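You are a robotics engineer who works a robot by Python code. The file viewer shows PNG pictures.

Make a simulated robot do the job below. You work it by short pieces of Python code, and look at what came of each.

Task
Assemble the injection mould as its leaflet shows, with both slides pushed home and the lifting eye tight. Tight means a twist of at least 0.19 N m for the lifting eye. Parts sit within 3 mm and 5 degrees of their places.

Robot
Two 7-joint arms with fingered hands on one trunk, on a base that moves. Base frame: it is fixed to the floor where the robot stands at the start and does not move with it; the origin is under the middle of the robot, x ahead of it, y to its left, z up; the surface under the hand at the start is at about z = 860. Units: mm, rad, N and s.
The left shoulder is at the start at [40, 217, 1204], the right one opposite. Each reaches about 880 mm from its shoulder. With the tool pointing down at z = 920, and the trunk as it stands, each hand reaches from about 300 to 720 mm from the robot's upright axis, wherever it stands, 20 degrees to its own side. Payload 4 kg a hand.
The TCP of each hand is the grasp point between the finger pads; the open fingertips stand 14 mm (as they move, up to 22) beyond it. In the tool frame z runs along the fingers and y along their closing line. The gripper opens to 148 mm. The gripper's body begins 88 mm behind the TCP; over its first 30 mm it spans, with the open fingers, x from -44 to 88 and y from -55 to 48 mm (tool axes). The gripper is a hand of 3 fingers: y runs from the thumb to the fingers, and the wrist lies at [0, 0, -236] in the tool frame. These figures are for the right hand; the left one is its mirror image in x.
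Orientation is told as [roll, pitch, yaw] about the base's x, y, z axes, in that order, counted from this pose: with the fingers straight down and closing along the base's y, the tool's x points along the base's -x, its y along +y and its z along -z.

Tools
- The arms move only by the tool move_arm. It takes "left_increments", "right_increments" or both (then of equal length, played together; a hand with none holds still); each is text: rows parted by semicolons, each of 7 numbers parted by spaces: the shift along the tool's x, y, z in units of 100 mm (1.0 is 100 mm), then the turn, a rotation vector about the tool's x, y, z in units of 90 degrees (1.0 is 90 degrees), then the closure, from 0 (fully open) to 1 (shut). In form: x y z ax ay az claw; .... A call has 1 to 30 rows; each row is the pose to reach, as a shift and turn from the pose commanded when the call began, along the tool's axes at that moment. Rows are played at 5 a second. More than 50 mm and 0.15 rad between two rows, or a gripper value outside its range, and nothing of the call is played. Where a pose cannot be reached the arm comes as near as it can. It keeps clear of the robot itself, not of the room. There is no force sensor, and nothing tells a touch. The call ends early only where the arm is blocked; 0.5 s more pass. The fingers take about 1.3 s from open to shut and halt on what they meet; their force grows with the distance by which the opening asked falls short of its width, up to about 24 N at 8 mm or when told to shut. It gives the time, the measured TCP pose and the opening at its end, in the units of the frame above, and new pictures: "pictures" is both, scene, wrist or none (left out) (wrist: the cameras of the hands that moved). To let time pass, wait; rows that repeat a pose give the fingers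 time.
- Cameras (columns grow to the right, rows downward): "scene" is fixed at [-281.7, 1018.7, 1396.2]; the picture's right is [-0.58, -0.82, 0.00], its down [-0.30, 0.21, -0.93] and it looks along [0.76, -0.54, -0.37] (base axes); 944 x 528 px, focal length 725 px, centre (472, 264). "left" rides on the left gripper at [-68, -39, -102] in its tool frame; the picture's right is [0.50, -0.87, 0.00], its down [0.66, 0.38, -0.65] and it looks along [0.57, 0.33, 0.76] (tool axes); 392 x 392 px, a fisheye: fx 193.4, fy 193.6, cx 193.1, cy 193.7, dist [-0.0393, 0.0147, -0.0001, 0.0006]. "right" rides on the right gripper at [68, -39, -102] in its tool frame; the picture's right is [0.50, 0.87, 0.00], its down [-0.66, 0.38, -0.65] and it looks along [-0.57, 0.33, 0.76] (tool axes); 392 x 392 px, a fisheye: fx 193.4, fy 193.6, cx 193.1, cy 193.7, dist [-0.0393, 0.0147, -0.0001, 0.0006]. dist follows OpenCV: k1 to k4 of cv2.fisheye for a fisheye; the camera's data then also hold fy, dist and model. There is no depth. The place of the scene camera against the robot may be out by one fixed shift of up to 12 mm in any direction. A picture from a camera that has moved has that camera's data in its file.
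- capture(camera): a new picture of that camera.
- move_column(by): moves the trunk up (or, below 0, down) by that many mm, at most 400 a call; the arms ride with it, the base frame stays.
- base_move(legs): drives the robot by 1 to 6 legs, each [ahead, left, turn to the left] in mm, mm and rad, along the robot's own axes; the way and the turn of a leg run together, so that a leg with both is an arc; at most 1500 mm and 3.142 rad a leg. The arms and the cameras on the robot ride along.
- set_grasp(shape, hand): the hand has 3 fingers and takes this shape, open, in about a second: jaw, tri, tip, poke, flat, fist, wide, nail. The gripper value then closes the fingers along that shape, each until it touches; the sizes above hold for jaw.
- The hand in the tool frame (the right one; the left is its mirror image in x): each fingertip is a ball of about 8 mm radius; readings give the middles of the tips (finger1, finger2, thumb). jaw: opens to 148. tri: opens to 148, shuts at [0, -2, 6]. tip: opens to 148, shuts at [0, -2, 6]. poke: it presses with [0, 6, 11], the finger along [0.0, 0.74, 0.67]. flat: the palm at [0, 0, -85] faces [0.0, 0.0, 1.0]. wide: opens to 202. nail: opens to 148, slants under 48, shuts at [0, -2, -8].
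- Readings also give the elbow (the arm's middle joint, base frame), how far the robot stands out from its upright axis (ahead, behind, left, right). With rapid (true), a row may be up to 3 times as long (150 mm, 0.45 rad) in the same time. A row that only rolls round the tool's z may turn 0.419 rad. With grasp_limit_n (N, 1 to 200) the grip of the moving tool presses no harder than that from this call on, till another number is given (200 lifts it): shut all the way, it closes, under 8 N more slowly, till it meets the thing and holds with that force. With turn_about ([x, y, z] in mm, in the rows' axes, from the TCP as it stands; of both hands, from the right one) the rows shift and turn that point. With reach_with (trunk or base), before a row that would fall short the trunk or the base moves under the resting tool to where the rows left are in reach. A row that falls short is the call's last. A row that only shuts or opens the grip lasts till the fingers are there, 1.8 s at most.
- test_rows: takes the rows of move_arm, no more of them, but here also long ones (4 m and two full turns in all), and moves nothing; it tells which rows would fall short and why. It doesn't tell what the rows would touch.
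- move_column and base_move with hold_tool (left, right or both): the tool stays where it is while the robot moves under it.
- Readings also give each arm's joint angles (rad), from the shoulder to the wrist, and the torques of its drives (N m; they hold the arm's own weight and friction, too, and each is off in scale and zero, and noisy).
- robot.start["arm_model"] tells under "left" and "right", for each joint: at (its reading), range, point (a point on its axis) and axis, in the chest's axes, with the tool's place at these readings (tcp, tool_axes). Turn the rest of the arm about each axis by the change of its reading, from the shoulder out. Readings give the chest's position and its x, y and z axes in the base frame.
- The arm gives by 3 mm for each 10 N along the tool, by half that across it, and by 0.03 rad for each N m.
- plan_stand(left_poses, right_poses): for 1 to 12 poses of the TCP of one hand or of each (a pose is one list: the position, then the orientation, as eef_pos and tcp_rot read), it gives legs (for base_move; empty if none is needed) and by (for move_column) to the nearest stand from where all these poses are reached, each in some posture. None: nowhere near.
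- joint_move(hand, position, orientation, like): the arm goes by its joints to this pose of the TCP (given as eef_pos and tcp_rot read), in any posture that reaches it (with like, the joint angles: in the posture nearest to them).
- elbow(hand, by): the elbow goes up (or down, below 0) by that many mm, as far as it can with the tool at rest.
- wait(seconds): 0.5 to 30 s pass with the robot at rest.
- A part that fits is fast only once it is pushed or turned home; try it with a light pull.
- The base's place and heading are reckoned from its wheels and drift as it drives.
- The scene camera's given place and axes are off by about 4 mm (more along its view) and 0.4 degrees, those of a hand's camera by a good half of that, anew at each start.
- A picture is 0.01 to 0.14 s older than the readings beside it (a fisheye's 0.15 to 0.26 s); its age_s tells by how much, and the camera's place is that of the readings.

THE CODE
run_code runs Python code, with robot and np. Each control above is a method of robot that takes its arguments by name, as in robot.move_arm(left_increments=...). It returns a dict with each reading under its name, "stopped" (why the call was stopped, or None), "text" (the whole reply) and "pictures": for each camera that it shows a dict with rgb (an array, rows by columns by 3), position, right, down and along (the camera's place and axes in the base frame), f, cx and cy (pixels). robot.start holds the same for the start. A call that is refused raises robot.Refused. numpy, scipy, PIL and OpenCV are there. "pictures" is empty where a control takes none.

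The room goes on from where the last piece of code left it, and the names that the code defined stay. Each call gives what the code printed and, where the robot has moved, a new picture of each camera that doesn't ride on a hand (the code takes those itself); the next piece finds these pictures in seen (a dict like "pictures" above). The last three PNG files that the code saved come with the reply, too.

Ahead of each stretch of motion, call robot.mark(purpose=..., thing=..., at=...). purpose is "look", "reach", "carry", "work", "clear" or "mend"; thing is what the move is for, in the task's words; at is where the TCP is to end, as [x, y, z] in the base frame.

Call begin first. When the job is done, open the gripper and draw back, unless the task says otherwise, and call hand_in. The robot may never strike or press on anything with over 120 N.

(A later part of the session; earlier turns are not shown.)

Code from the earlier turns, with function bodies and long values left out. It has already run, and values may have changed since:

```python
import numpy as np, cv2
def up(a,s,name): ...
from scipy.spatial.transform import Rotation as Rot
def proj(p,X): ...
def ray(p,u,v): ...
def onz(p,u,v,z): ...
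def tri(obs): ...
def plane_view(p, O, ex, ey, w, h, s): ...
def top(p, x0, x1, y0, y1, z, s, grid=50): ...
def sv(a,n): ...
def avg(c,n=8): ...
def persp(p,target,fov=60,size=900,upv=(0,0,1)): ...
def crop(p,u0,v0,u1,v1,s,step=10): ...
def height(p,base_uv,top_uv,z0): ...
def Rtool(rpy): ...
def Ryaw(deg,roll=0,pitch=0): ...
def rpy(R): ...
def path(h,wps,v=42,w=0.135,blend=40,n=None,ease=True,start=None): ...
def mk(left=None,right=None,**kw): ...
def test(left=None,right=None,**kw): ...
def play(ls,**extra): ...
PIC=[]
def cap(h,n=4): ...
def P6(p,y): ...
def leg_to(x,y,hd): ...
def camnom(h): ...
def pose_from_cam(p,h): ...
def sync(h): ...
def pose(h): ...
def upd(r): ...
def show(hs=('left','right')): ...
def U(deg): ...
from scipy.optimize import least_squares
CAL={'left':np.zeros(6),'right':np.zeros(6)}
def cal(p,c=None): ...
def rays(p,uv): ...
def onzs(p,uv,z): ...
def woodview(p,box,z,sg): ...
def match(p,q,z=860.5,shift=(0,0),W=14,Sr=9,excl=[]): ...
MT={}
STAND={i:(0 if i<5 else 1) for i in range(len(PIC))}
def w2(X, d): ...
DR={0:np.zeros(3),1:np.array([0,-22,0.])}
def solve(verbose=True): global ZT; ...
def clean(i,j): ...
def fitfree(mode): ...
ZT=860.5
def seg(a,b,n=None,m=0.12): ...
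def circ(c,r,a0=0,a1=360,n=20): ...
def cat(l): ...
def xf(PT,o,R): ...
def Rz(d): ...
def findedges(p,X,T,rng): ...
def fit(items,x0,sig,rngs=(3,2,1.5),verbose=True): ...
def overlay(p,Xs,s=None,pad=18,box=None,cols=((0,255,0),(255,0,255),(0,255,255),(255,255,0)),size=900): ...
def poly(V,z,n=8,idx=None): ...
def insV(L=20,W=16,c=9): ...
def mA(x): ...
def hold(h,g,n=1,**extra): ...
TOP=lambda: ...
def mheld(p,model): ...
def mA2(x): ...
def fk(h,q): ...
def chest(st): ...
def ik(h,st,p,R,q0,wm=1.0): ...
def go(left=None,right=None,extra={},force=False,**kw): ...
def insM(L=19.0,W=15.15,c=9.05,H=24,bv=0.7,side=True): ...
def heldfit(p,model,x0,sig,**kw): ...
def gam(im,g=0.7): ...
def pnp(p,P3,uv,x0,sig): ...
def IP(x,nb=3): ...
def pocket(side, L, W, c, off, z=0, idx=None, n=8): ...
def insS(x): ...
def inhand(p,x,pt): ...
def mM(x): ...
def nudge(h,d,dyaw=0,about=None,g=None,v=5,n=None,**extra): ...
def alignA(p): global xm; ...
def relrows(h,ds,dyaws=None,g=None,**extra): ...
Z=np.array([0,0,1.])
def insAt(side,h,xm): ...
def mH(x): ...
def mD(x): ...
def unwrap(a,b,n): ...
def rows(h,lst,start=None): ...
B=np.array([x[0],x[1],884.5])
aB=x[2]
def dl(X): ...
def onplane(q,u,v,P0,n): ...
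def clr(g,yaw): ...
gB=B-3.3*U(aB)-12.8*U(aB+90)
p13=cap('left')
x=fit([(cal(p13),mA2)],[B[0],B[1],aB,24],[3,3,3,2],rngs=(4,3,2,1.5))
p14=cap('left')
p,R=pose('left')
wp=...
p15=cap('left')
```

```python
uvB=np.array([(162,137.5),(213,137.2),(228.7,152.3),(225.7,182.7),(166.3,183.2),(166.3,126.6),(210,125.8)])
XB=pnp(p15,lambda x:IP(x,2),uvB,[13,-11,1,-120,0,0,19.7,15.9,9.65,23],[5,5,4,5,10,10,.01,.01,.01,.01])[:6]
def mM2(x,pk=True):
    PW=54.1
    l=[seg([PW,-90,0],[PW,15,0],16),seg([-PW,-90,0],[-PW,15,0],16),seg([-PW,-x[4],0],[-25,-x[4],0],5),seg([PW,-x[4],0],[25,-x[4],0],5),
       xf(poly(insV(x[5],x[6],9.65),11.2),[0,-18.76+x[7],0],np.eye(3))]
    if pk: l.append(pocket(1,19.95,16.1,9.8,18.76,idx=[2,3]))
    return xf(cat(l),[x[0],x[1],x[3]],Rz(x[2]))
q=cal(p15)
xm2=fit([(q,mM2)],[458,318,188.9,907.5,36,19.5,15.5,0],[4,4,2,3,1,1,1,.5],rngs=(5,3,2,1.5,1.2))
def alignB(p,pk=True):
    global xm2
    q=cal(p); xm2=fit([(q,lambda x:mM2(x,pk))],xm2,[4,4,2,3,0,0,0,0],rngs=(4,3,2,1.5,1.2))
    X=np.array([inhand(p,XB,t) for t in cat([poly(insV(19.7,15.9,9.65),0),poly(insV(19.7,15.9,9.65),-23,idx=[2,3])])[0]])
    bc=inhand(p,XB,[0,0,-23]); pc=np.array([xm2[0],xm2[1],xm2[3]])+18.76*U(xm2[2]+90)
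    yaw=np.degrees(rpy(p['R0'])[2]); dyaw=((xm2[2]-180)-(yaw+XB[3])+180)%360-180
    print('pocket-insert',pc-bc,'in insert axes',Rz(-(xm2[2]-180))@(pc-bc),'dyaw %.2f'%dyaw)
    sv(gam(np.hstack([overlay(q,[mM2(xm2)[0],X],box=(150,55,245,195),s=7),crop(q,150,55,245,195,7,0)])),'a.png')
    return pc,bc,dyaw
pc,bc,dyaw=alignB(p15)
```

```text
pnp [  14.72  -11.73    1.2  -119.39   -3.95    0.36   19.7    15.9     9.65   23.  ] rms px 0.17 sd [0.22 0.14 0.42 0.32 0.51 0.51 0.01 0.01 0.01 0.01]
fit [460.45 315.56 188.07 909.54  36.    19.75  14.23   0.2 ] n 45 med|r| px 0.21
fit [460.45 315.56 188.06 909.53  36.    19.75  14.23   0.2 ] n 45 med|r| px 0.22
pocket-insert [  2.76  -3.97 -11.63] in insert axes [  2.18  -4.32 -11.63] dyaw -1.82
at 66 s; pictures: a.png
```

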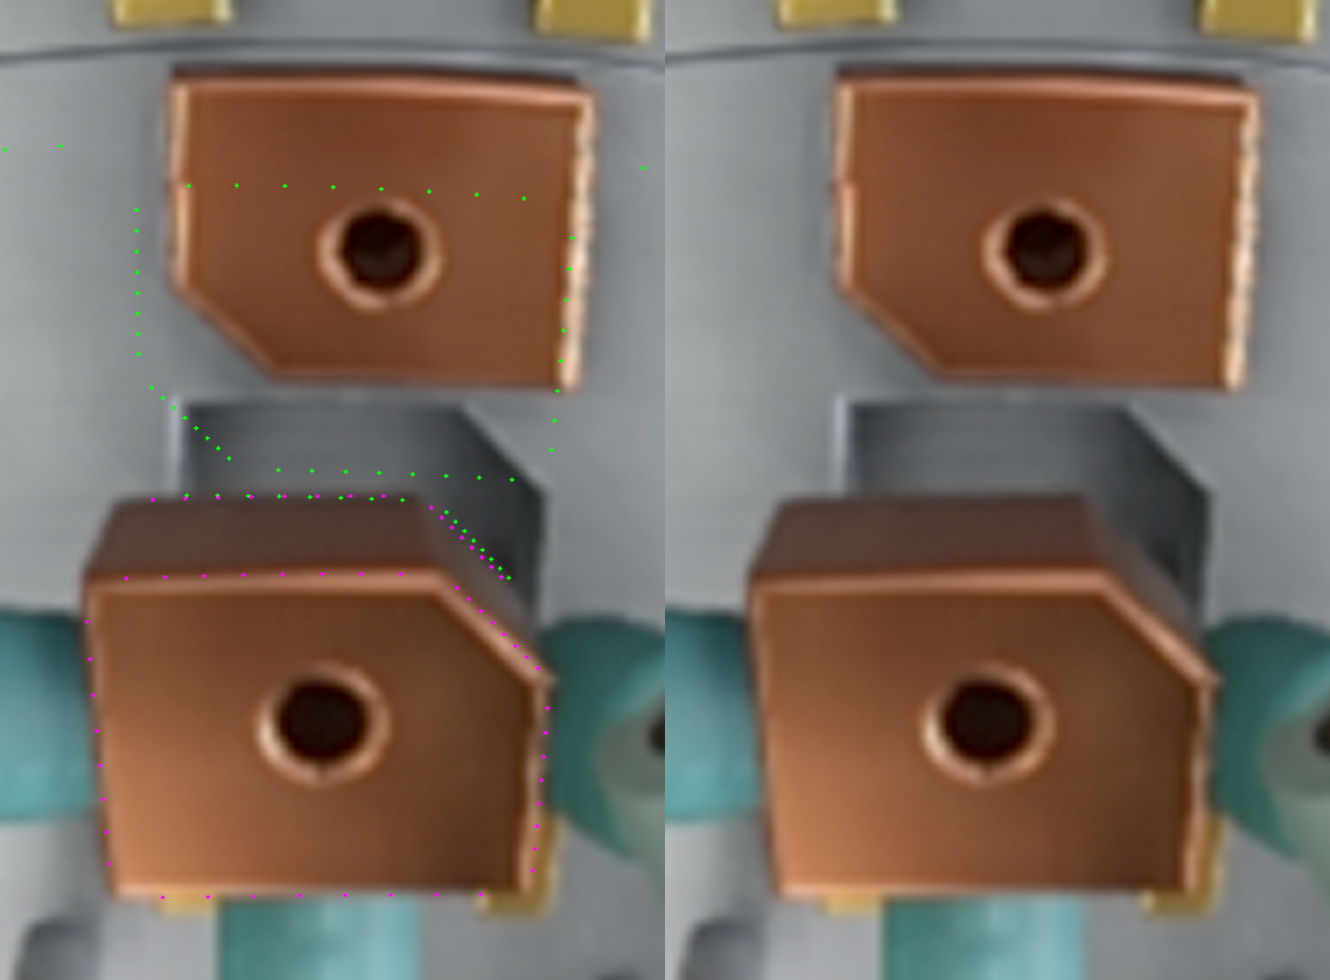

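```python
c1=onz(q,176.3,112.3,907.5); c2=onz(q,215.5,113.3,907.5); print(c1,c2)
m0=c1+19.95*U(8.7)+2.66*U(98.7); print(m0)
xm2=fit([(q,mM2)],[m0[0],m0[1],188.7,907.5,36,19.5,15.5,0],[4,4,2,3,1,1,1,.5],rngs=(4,3,2,1.5,1.2))
pc,bc,dyaw=alignB(p15)
```

```text
[442.95 320.6  907.5 ] [471.35 324.68 907.5 ]
[462.27 326.25 907.5 ]
fit [461.98 325.25 189.05 904.43  37.53  18.05  16.38  -0.25] n 98 med|r| px 0.20
fit [461.98 325.25 189.05 904.41  37.53  18.05  16.38  -0.25] n 98 med|r| px 0.20
pocket-insert [  4.61   5.76 -16.74] in insert axes [  5.46   4.96 -16.74] dyaw -0.83
at 66 s; pictures: a.png
```

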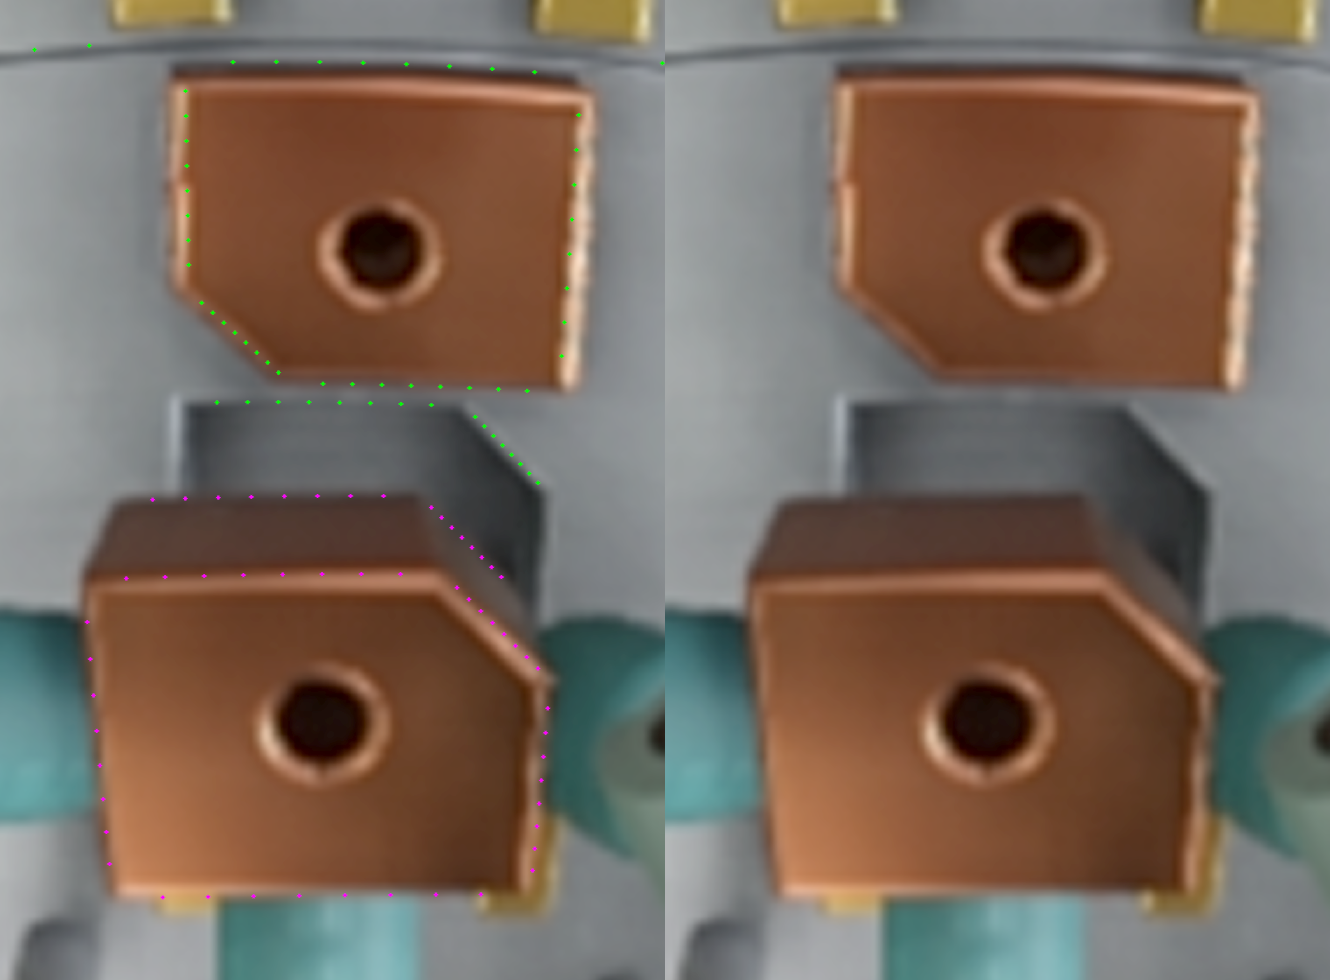

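```python
d=pc-bc; nudge('left',[d[0],d[1]-0.5,-10.5],dyaw,about=bc,n=3)
p16=cap('left'); pc,bc,dyaw=alignB(p16)
```

```text
left [467.   289.33 931.28] read [466.1 289.8 932. ] rpy [  0.11  -0.25 128.72] w 34.4 
  tips [[-24.1, 14.0, 3.7], [3.9, 2.8, 3.7], [-0.1, -27.7, 5.2]] r [27.87  4.8  27.7 ] 
  q [-0.92, 2.42, 0.48, 2.11, -1.66, 0.95, 2.59] tq [12.95, 4.48, 4.66, -0.91, -0.11, 0.05, 0.07] elb [554.8, 480.6, 1358.6]
t 67.3 base [31.1, 537.1, -1.111] chest [32.9, 530.3, 1205.9] stopped None
moved [  6.5    5.58 -11.63] asked [  4.36   5.26 -10.5 ]
pic 28 left
fit [464.85 325.44 188.89 904.64  37.53  18.05  16.38  -0.25] n 98 med|r| px 0.25
pocket-insert [ 0.78  0.29 -4.94] in insert axes [ 0.82  0.17 -4.94] dyaw -0.45
at 67 s; pictures: scene, a.png
```

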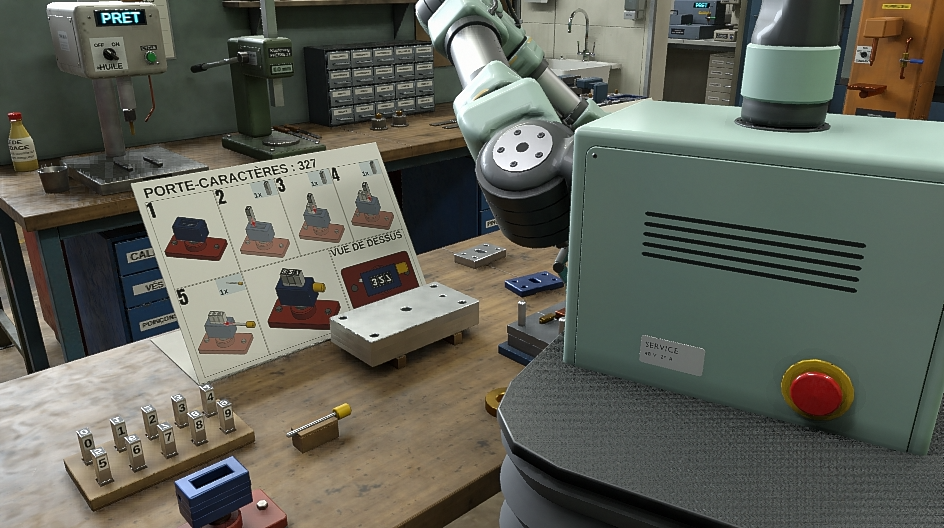

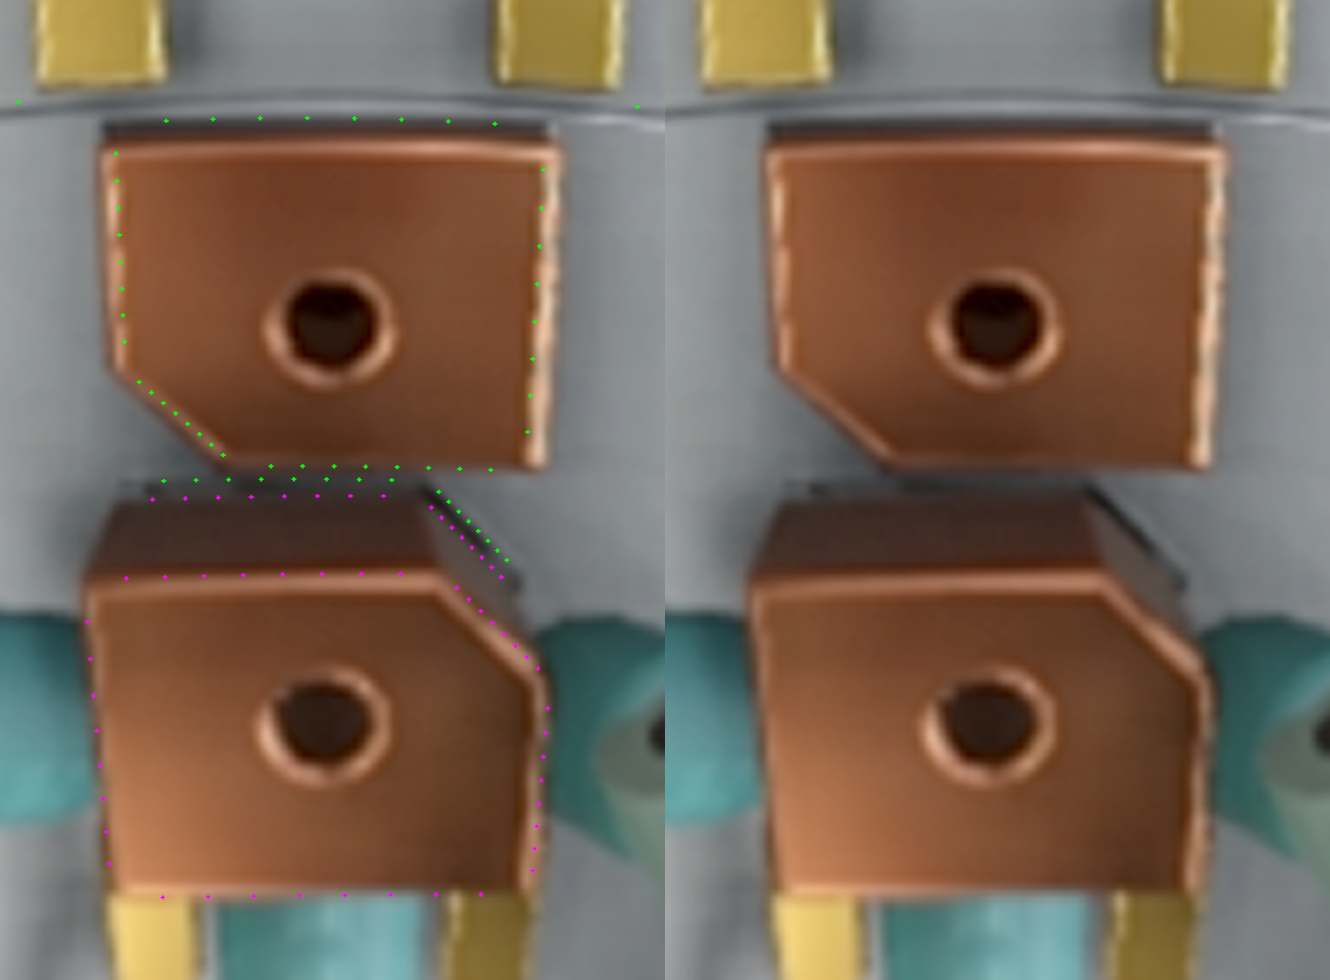

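```python
ax=U(xm2[2]-180); ay=U(xm2[2]-90)
robot.mark(purpose='work',thing='second insert',at=[467,289,919])
o=0.9*ax-0.5*ay
relrows('left',[o-1.5*Z,o-4*Z,o-6.5*Z,o-8*Z],[-0.4]*4)
p17=cap('left'); pc,bc,dyaw=alignB(p17,False)
```

```text
left [465.13 287.84 923.55] read [465.4 287.1 922.8] rpy [  0.18  -0.23 128.27] w 34.2 
  tips [[-24.1, 14.0, 3.7], [3.9, 2.8, 3.7], [-0.1, -27.7, 5.2]] r [27.87  4.8  27.7 ] 
  q [-0.94, 2.42, 0.48, 2.1, -1.67, 0.94, 2.6] tq [13.16, 4.57, 4.38, -0.86, -0.14, 0.12, 0.08] elb [555.8, 476.1, 1354.3]
t 68.5 base [31.1, 537.1, -1.113] chest [32.7, 530.2, 1205.9] stopped None
moved [-1.88 -1.49 -7.73]
pic 29 left
fit [462.14 324.69 189.2  906.37  37.53  18.05  16.38  -0.25] n 81 med|r| px 0.33
pocket-insert [-0.07  1.08  4.54] in insert axes [0.1  1.08 4.54] dyaw 0.31
at 69 s; pictures: scene, a.png
```

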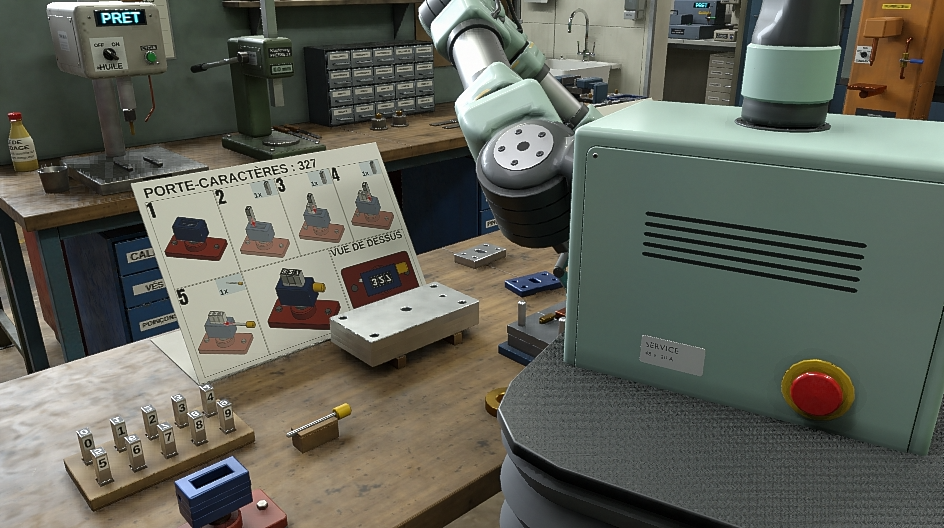

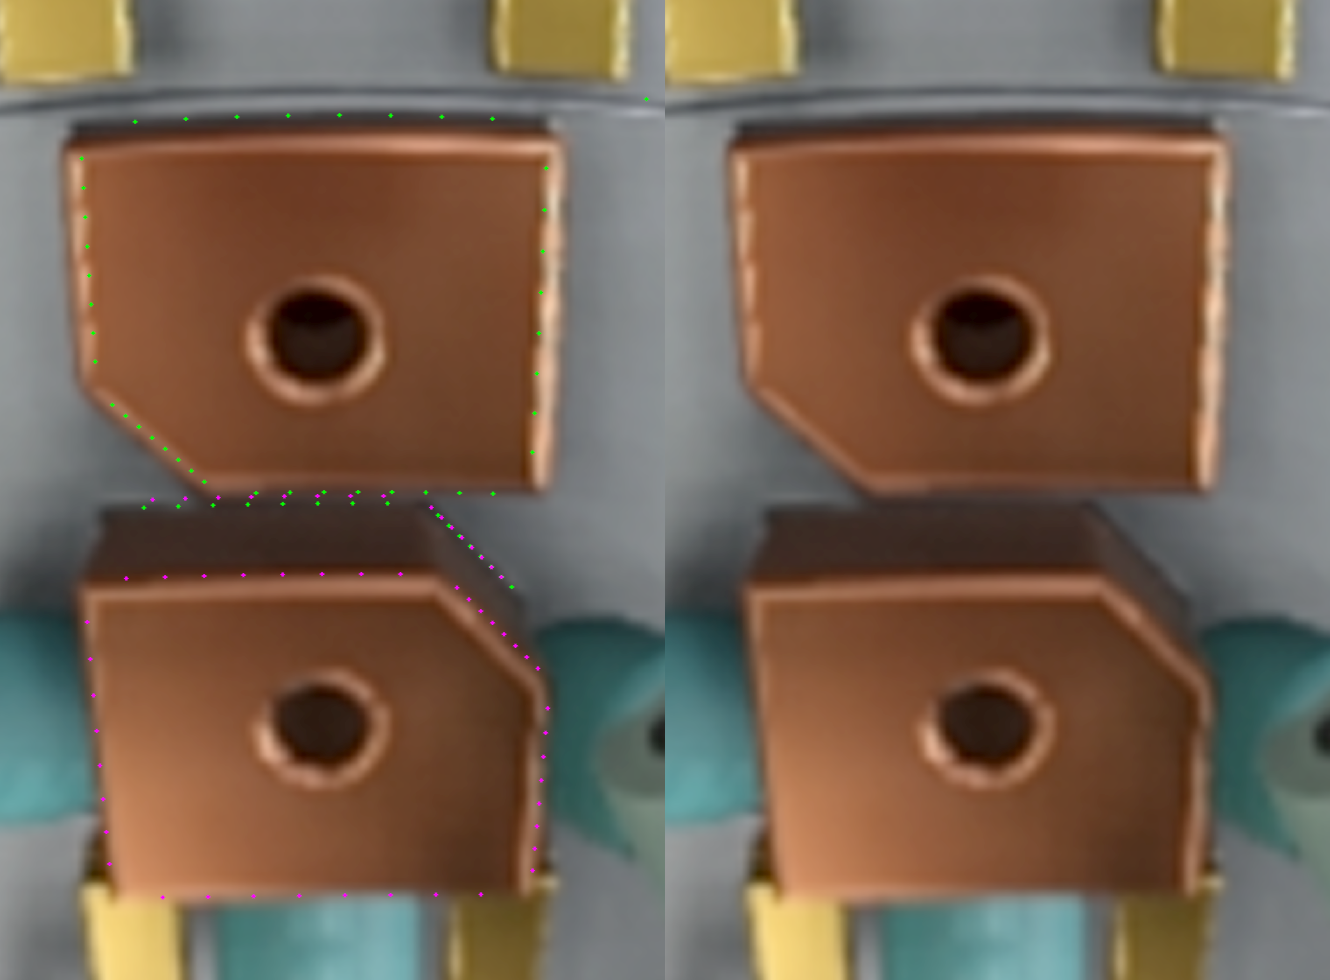

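```python
relrows('left',[-2*Z+0.3*ay,-3.5*Z+0.5*ay,-3*Z+0.5*ay,-2.5*Z,0*Z,8*Z,20*Z,28*Z],g=[1,1,0.6,0.6,0.6,0.6,0.6,0.6])
p18=cap('left'); q=cal(p18)
xm2=fit([(q,lambda x:mM2(x,False))],xm2,[4,4,2,3,0,0,0,0],rngs=(4,3,2,1.5,1.2))
X=np.vstack([insAt(1,11.7,xm2)[0],insAt(-1,11.7,xm2)[0]])
sv(gam(np.hstack([overlay(q,[X],box=(150,50,245,185),s=7),crop(q,150,50,245,185,7,0)])),'a.png')
for s_ in (1,-1): fit([(q,lambda x:insAt(s_,x[0],xm2))],[11.5],[3],rngs=(2,1.5,1.2))
```

```text
left [466.58 289.76 951.7 ] read [467.6 289.6 952.4] rpy [  0.21  -0.21 128.26] w 59.2 
  tips [[-32.5, 19.2, 5.4], [31.7, 19.0, 6.1], [-0.2, -38.2, 6.8]] r [37.75 36.96 38.2 ] 
  q [-0.86, 2.41, 0.48, 2.12, -1.61, 0.99, 2.53] tq [12.59, 4.7, 4.3, -1.38, 0.08, 0.24, 0.0] elb [552.0, 491.0, 1367.6]
t 72.0 base [31.1, 537.1, -1.113] chest [32.5, 530.6, 1205.9] stopped None
moved [ 1.45  1.93 28.15]
pic 30 left
fit [463.13 325.19 189.27 908.66  37.53  18.05  16.38  -0.25] n 82 med|r| px 0.28
fit [13.28] n 53 med|r| px 0.42
fit [13.54] n 56 med|r| px 0.50
at 72 s; pictures: scene, a.png
```

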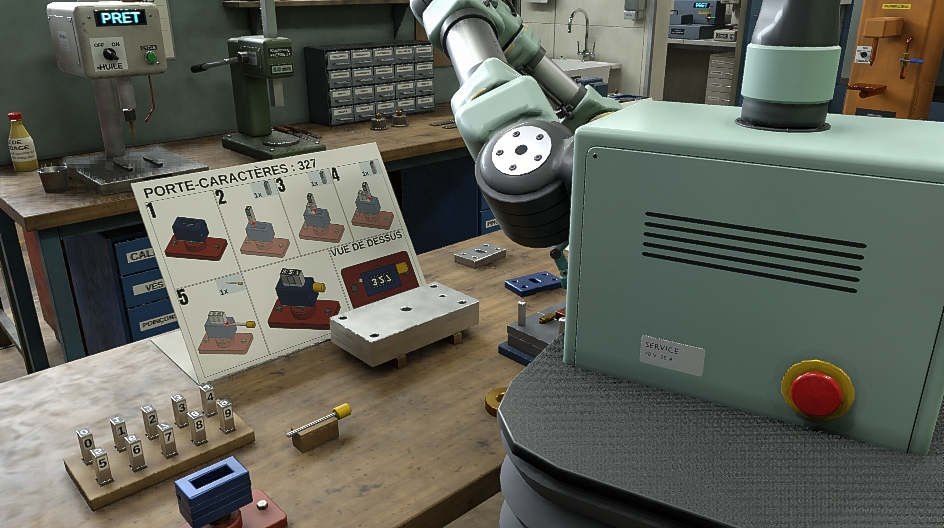

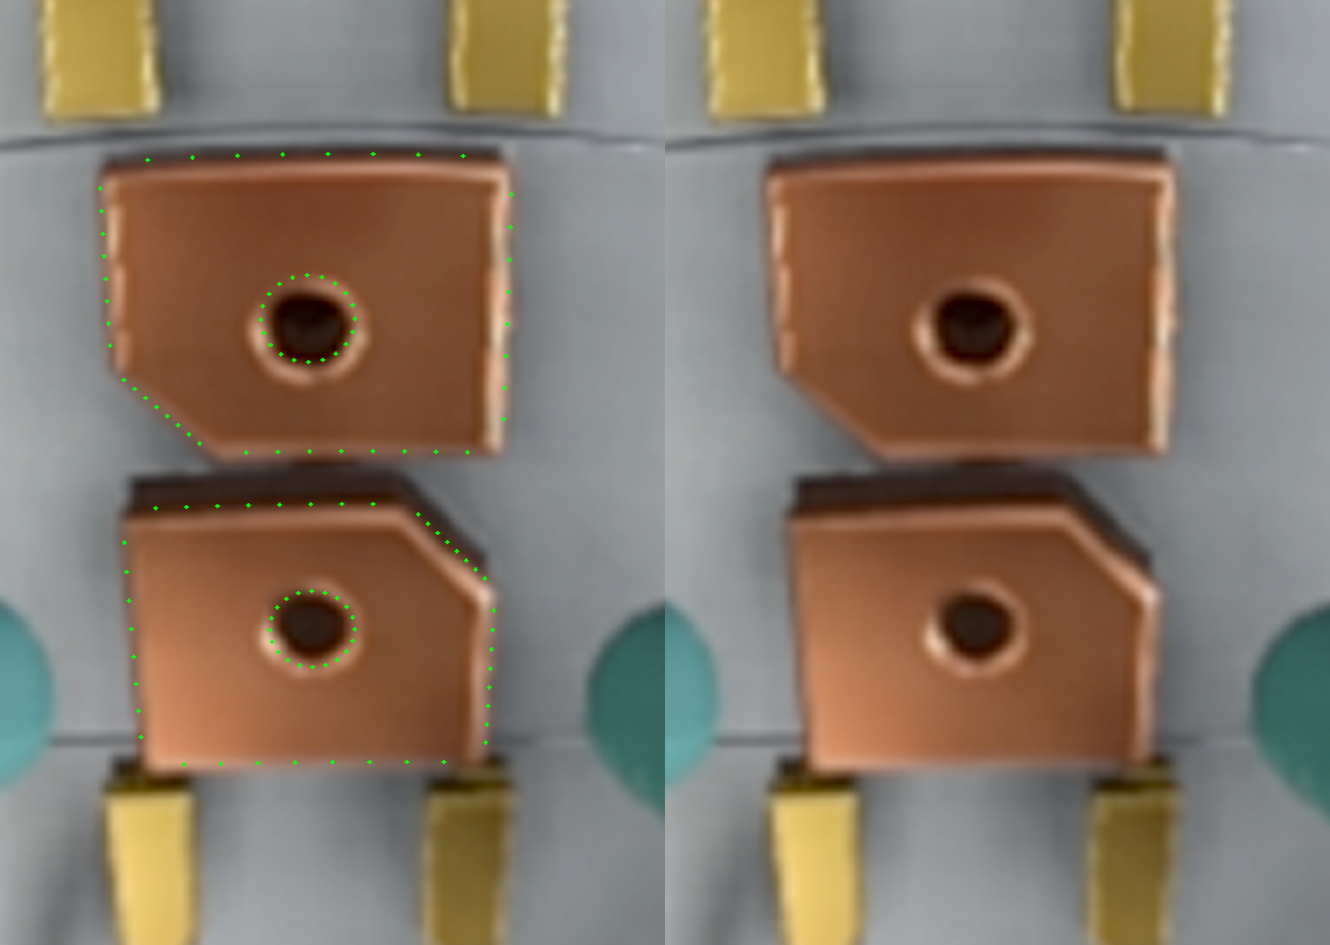

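```python
p,R=pose('left')
robot.mark(purpose='clear',thing='second insert',at=[536,418,1150])
r=go(left=[(p+[5,8,50],None,None,35),([536,418,1150],Ryaw(100),0.45)],v=45)
def leg_rel(dx,dy,dth,hd):
    th=np.radians(dth); d=(Rz(-hd)@np.array([dx,dy,0.]))[:2]
    if abs(th)>1e-4: d=np.linalg.solve(np.array([[np.sin(th),-(1-np.cos(th))],[1-np.cos(th),np.sin(th)]])/th,d)
    return [float(d[0]),float(d[1]),float(th)]
lg=leg_rel(3,-266,67,-66.8); print(lg)
robot.mark(purpose='reach',thing='first pin',at=[650,-20,1200])
r=upd(robot.base_move(legs=[lg])); show()
pl=cap('left');pr=cap('right')
up(np.hstack([pl['rgb'],pr['rgb']]),1.8,'a.png')
sv(top(cal(pl),300,750,150,700,907.5,2,50),'b.png')
sv(top(cal(pr),350,750,-100,450,900,2,50),'c.png')
```

```text
left [ 534.5   417.93 1150.62] read [ 533.9  416.6 1151.7] rpy [ 0.12 -0.06 99.85] w 80.4 
  tips [[-40.9, 24.6, 5.3], [42.1, 24.5, 6.3], [0.0, -48.0, 6.0]] r [47.73 48.71 48.  ] 
  q [-0.0, 2.19, 0.16, 2.08, -1.47, 1.67, 1.28] tq [5.83, 12.24, 4.6, -2.7, -0.14, 0.15, 0.02] elb [521.8, 701.0, 1421.2]
t 74.2 base [31.1, 537.1, -1.113] chest [32.7, 531.3, 1204.5] stopped None
[157.36132376908188, -233.7712537720737, 1.1693705988362009]
left [ 353.53  690.54 1151.76] read [ 354.9  690.1 1150.9] rpy [ -0.14  -0.12 167.16] w 80.4 
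  tips [[-42.3, 24.1, 5.8], [42.1, 24.5, 6.3], [0.0, -48.0, 6.0]] r [48.68 48.71 48.  ] 
  q [-0.0, 2.19, 0.16, 2.08, -1.47, 1.67, 1.29] tq [4.94, 11.94, 5.15, -3.0, -0.01, -0.02, 0.06] elb [88.8, 784.1, 1419.3]
right [ 675.49   19.18 1201.06] read [ 675.9   18.6 1201.1] rpy [  0.01   0.04 -76.4 ] w 148.0 
  tips [[71.3, 41.1, 6.0], [-70.9, 41.2, 5.4], [-0.2, -81.8, 5.7]] r [82.3 82.  81.8] 
  q [2.08, 0.45, -1.9, 0.82, -2.0, 2.27, 2.48] tq [18.07, -2.89, 4.43, -3.02, -0.02, 0.04, -0.04] elb [414.3, -60.1, 1366.1]
t 77.7 base [51.6, 268.6, 0.06] chest [54.9, 270.0, 1205.0] stopped None
pic 31 left
pic 32 right
at 78 s; pictures: scene, a.png, b.png, c.png
```

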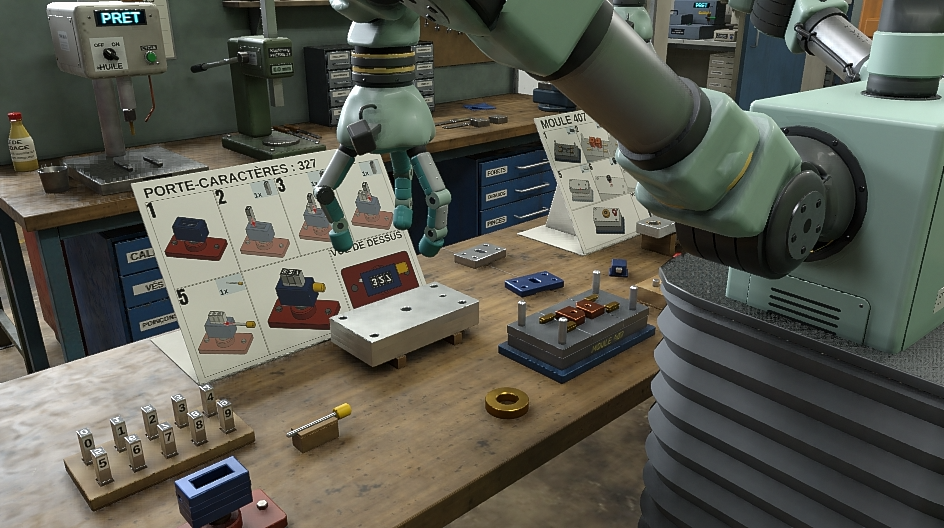

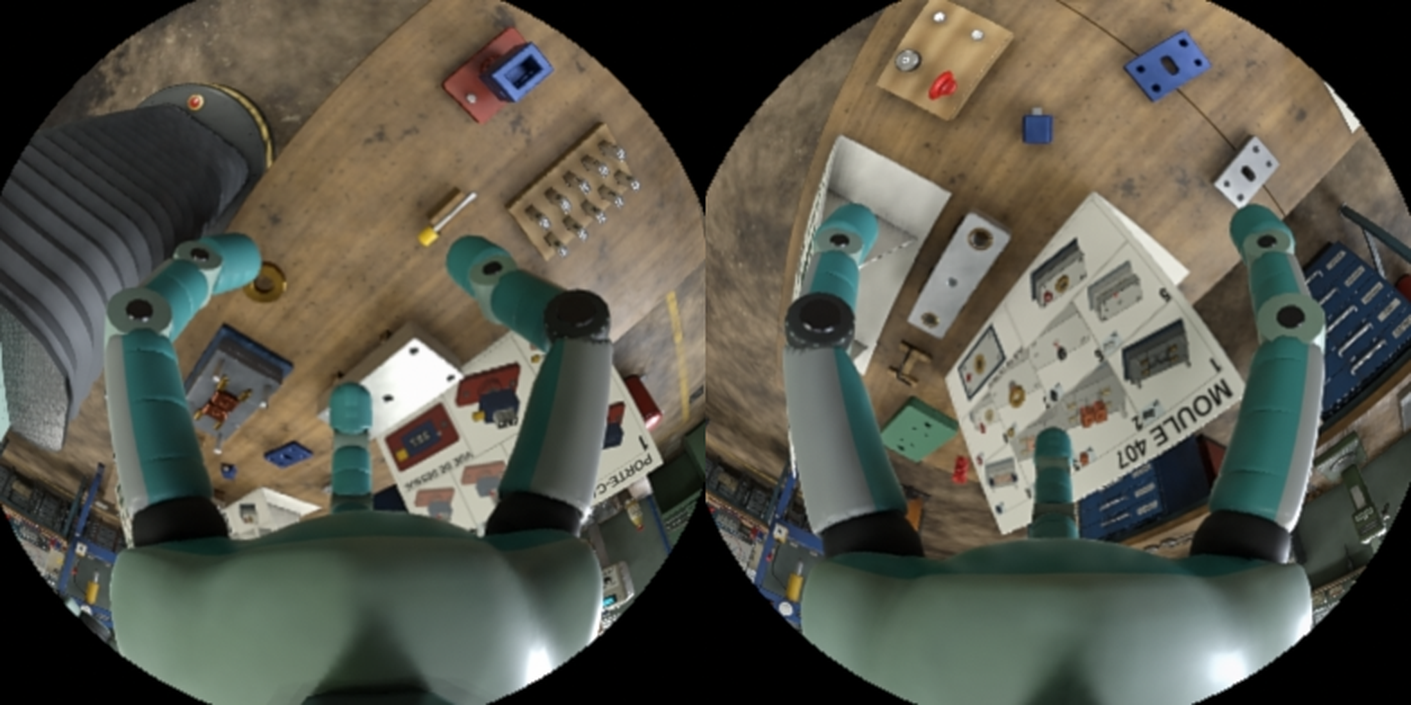

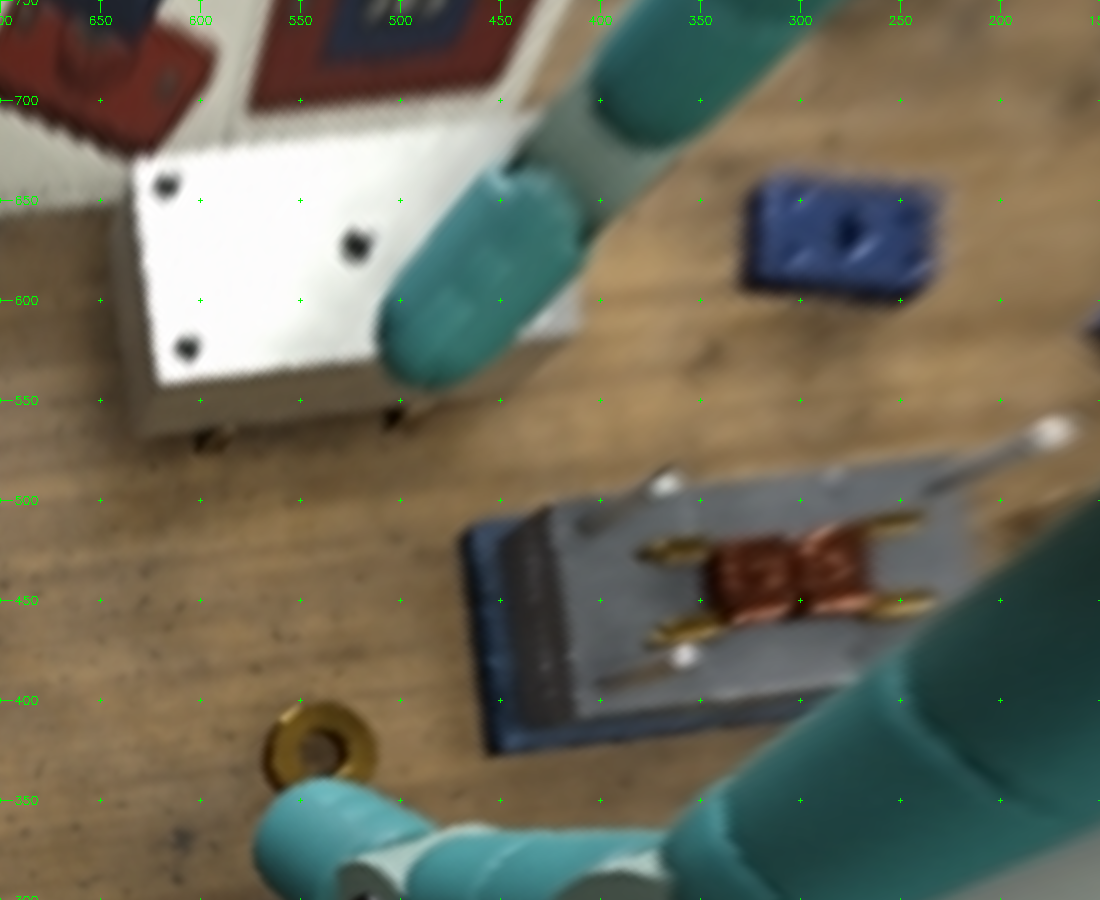

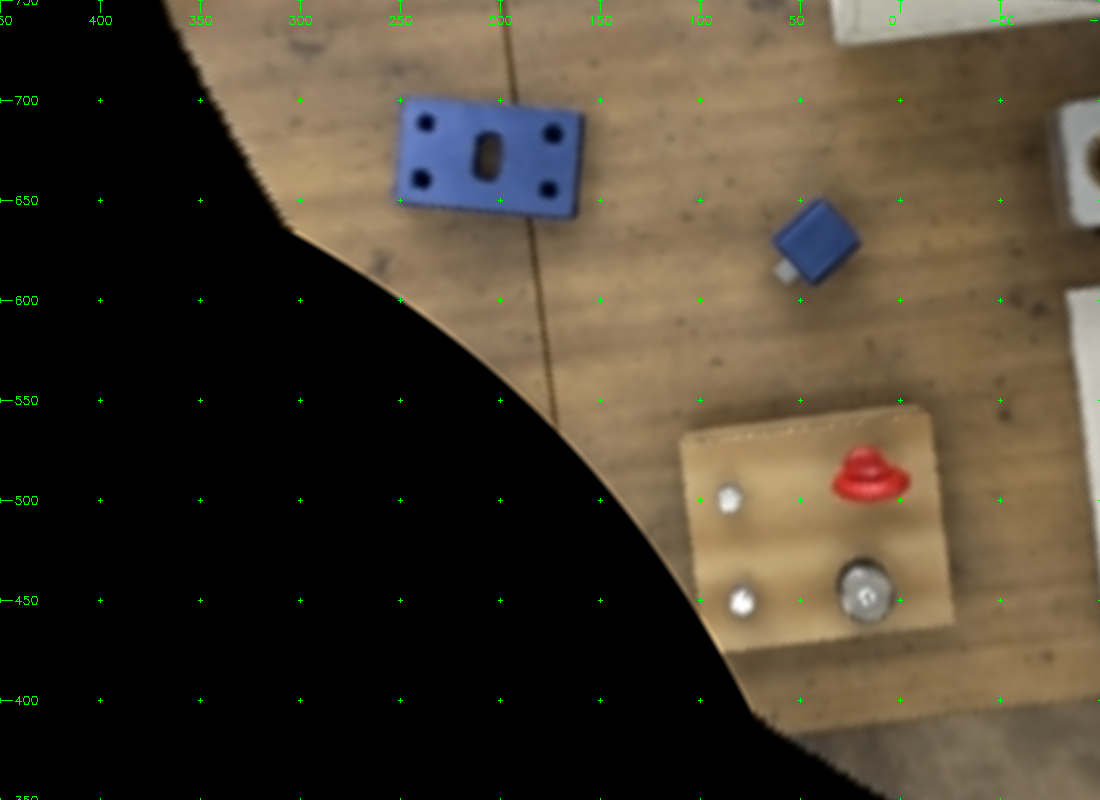

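```python
STAND.update({i:(1 if i<13 else 2 if i<31 else 3) for i in range(5,33)})
robot.mark(purpose='reach',thing='first pin',at=[449,79,904])
r=go(right=[([470,75,1010],Ryaw(35),0.7),([449,79,936],Ryaw(62),0.76,22)],w=0.145,blend=50)
p=cap('right'); up(p['rgb'],2.5,'a.png'); sv(top(cal(p),400,540,-20,120,900.5,6,10),'b.png')
```

```text
right [451.14  78.65 936.17] read [450.7  78.  936.4] rpy [-0.02 -0.07 61.88] w 35.3 
  tips [[21.3, 11.8, 5.6], [-21.4, 13.3, 5.9], [0.3, -26.4, 5.8]] r [24.35 25.2  26.4 ] 
  q [1.74, 0.86, -1.91, 2.23, -2.09, 1.6, 1.44] tq [13.32, -0.79, 6.01, -1.18, -0.13, 0.02, -0.06] elb [374.5, -183.7, 1241.5]
t 82.9 base [51.6, 268.7, 0.058] chest [54.2, 270.6, 1203.3] stopped None
pic 33 right
at 83 s; pictures: scene, a.png, b.png
```

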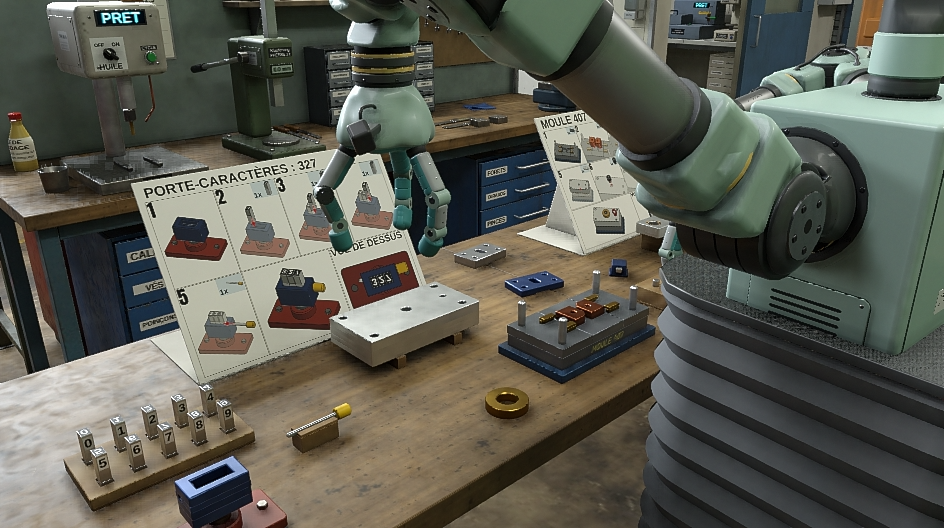

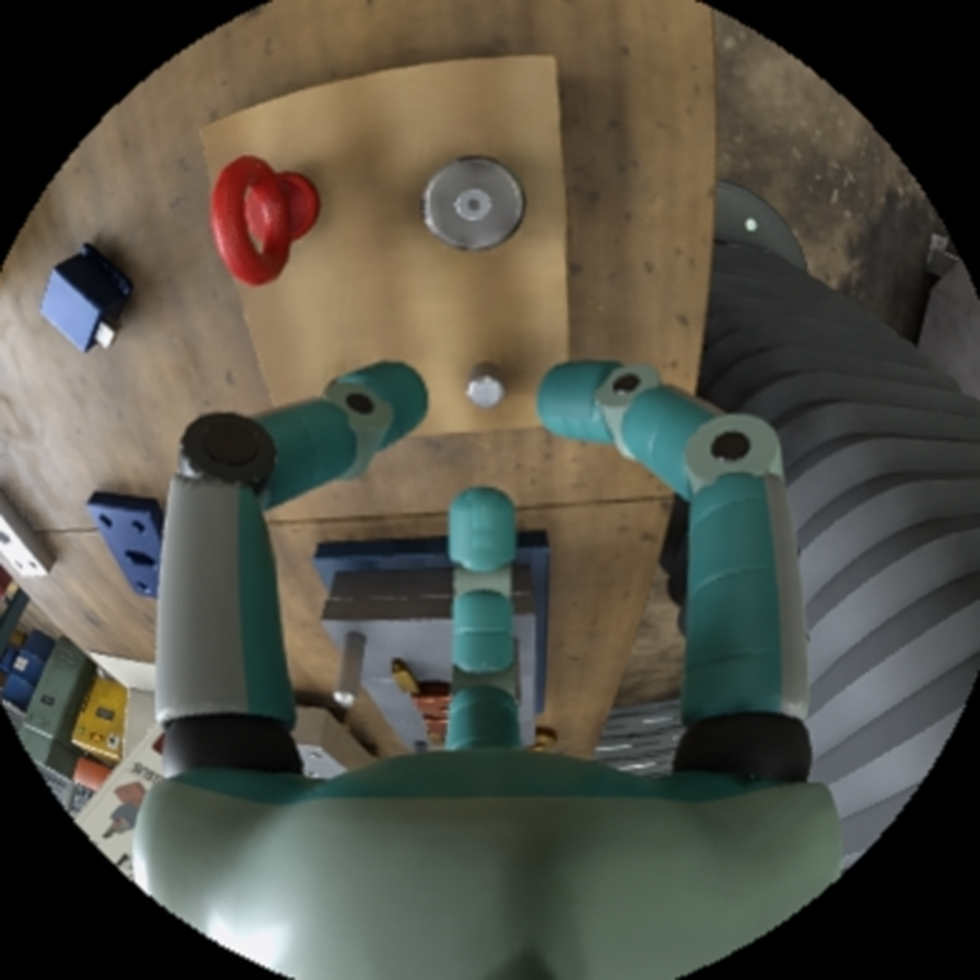

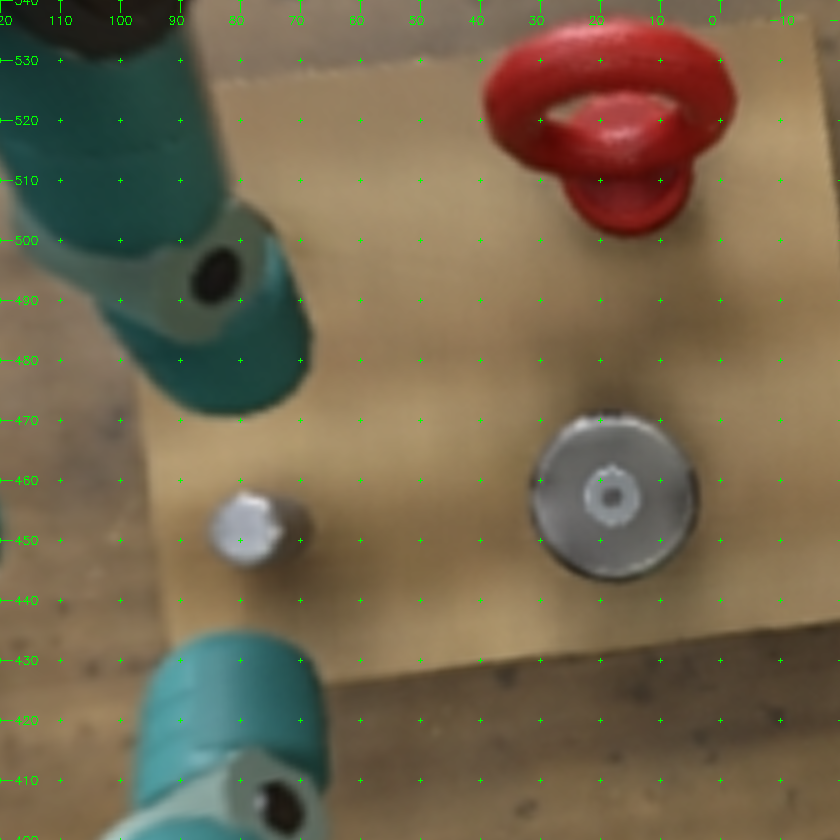

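```python
STAND[33]=3; DR[2]=np.array([-7.5,-23.5,-3.0]); DR[3]=np.array([-7,-7,-0.7])
for i,j,sh in [(32,33,(0,0)),(1,32,(7,7)),(1,33,(7,7)),(2,32,(7,7)),(6,32,(6,-12)),(6,33,(6,-12)),(2,33,(7,7))]:
    MT[i,j]=match(PIC[i],PIC[j],shift=sh); clean(i,j); print(i,j,len(MT[i,j]))
PTS=[]  # hand-picked features: list of lists of (pic,u,v)
def ba(ids,hand='right',pts=PTS,cons=[]):
    prs=[k for k in MT if k[0] in ids and k[1] in ids and len(MT[k])]; sts=sorted({STAND[i] for i in ids}-{0}); n=len(ids)
    def unp(x):
        dr={0:np.zeros(3),**{s:x[7+3*k:10+3*k] for k,s in enumerate(sts)}}; ex=x[7+3*len(sts):].reshape(n,6); cp={}
        for k,i in enumerate(ids):
            q=cal(PIC[i],x[:6]); q['position']=q['position']+ex[k,:3]; Rm=Rot.from_rotvec(np.radians(ex[k,3:]*0.15)).as_matrix()
            for kk in('right','down','along'): q[kk]=Rm@q[kk]
            cp[i]=q
        return dr,ex,cp
    def res(x,det=False):
        dr,ex,cp=unp(x); out=[]
        for i,j in prs:
            m=MT[i,j]; d=(w2(onzs(cp[i],m[:,:2],x[6]),dr[STAND[i]])-w2(onzs(cp[j],m[:,2:],x[6]),dr[STAND[j]]))[:,:2]
            if det: print(i,j,len(m),np.median(d,0),d.std(0))
            r=d.ravel()/0.35; out.append(np.sign(r)*np.sqrt(np.log1p(r*r)))
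        for i,Xt,uv,sd in cons:
            q=cal(PIC[i],x[:6]); out.append((proj(q,q['tcp0']+q['R0']@np.array(Xt,float))-uv)/sd)
        return np.concatenate(out+[x[:3]/1.6,x[3:6]/0.2,[(x[6]-860.3)/1.],ex.ravel()])
    x0=np.concatenate([CAL[hand],[ZT]]+[DR[s] for s in sts]+[np.zeros(6*n)])
    s=least_squares(res,x0); res(s.x,True); dr,ex,cp=unp(s.x)
    print('cal',s.x[:7],'sd',np.sqrt(np.diag(np.linalg.inv(s.jac.T@s.jac)))[:7],dr); print(ex); return s.x[:6],dr,cp
cons=[(33,PIC[33]['tips'][1],np.array([192.5,205]),np.array([0.7,50]))]
c,dr,cp=ba([1,2,4,6,32,33],cons=cons)
```

```text
32 33 3
1 32 19
1 33 3
2 32 12
6 32 34
6 33 8
2 33 0
1 2 5 [ 0.05 -0.  ] [0.17 0.33]
2 4 2 [-0.06  0.01] [0.08 0.11]
1 6 24 [ 0.01 -0.04] [0.23 0.5 ]
2 6 9 [-0.07  0.07] [0.23 0.52]
32 33 3 [ 0.23 -0.15] [0.2 0.9]
1 32 19 [-0.04  0.04] [0.22 0.29]
1 33 3 [-0.02  0.14] [0.45 0.12]
2 32 12 [ 0.08 -0.12] [0.26 0.33]
6 32 34 [ 0.   -0.02] [0.23 0.24]
6 33 8 [-0.06 -0.04] [0.35 0.43]
cal [  0.01   0.36  -0.29  -0.31  -0.    -0.09 860.2 ] sd [0.67 0.6  1.18 0.07 0.08 0.16 0.91] {0: array([0., 0., 0.]), 1: array([ -2.72, -15.83,  -0.31]), 3: array([-6.13, -4.96,  0.13])}
[[ 0.49 -0.96 -0.02  1.1  -0.14  0.45]
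 [ 0.39  0.83  0.01 -0.18 -1.05 -0.9 ]
 [-0.88  0.12  0.36  0.16  0.95  0.41]
 [ 0.    0.    0.91 -0.08 -0.67  0.  ]
 [ 0.04 -0.19 -0.45 -0.    0.73  0.36]
 [-0.04  0.19 -0.71 -0.17  0.58 -0.27]]
at 83 s; pictures: none, as the robot has not moved
```

```python
CAL['right']=c.copy(); DR[3]=dr[3].copy()
q=cal(PIC[33])
def tow(i): # camera i (bundle-adjusted) in the frame of picture 33's stand
    return cp[i]
sv(np.hstack([crop(q,178,135,210,170,20),crop(q,162,55,216,108,13.2)[:700]]) if False else np.hstack([cv2.resize(crop(q,178,135,212,170,20),(680,700)),cv2.resize(crop(q,162,55,216,110,13),(702,700))]),'a.png')
def st2start(p,d):
    q=dict(p); q['position']=w2(p['position'],d)
    for k in('right','down','along'): q[k]=Rz(d[2])@p[k]
    return q
def start2st(X,d): X=np.asarray(X,float); return Rz(-d[2])@(X-[450+d[0],300+d[1],0])+[450,300,0]
C={i:st2start(cp[i],dr[STAND[i]]) for i in cp}
for nm,o in {'pinN':[(C[1],198.5,94.8),(C[33],193.8,156.2),(C[32],939/1.8-392-.2,17/1.8-.2)],'bush':[(C[1],170,83.6),(C[33],188.7,81.7),(C[32],906/1.8-392-.2,61/1.8-.2)],
  'blkNR':[(C[1],154.5,64.3),(C[33],221.7,22.3),(C[32],878/1.8-392-.2,82/1.8-.2)],'blkFR':[(C[1],138,111.5),(C[33],79.8,51.7),(C[32],949/1.8-392-.2,122/1.8-.2)]}.items():
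    X,er=tri(o); print(nm,X,start2st(X,dr[3]),er)
```

```text
pinN [443.68  75.14 899.26] [449.32  80.1  899.26] [array([-0. ,  0.1]), array([-0.1, -0.4]), array([-0. , -0.2])]
bush [449.44  13.24 903.05] [454.95  18.19 903.05] [array([-0.3,  0. ]), array([-0.1, -0.7]), array([ 0.2, -0.5])]
blkNR [427.78 -33.46 885.94] [433.19 -28.47 885.94] [array([0.7, 0.1]), array([-0.3,  1.6]), array([-0.7,  1.1])]
blkFR [539.28 -20.83 885.27] [544.71 -16.09 885.27] [array([ 0.1, -0.1]), array([-0.6, -0.8]), array([ 0.2, -0.2])]
at 83 s; pictures: a.png
```

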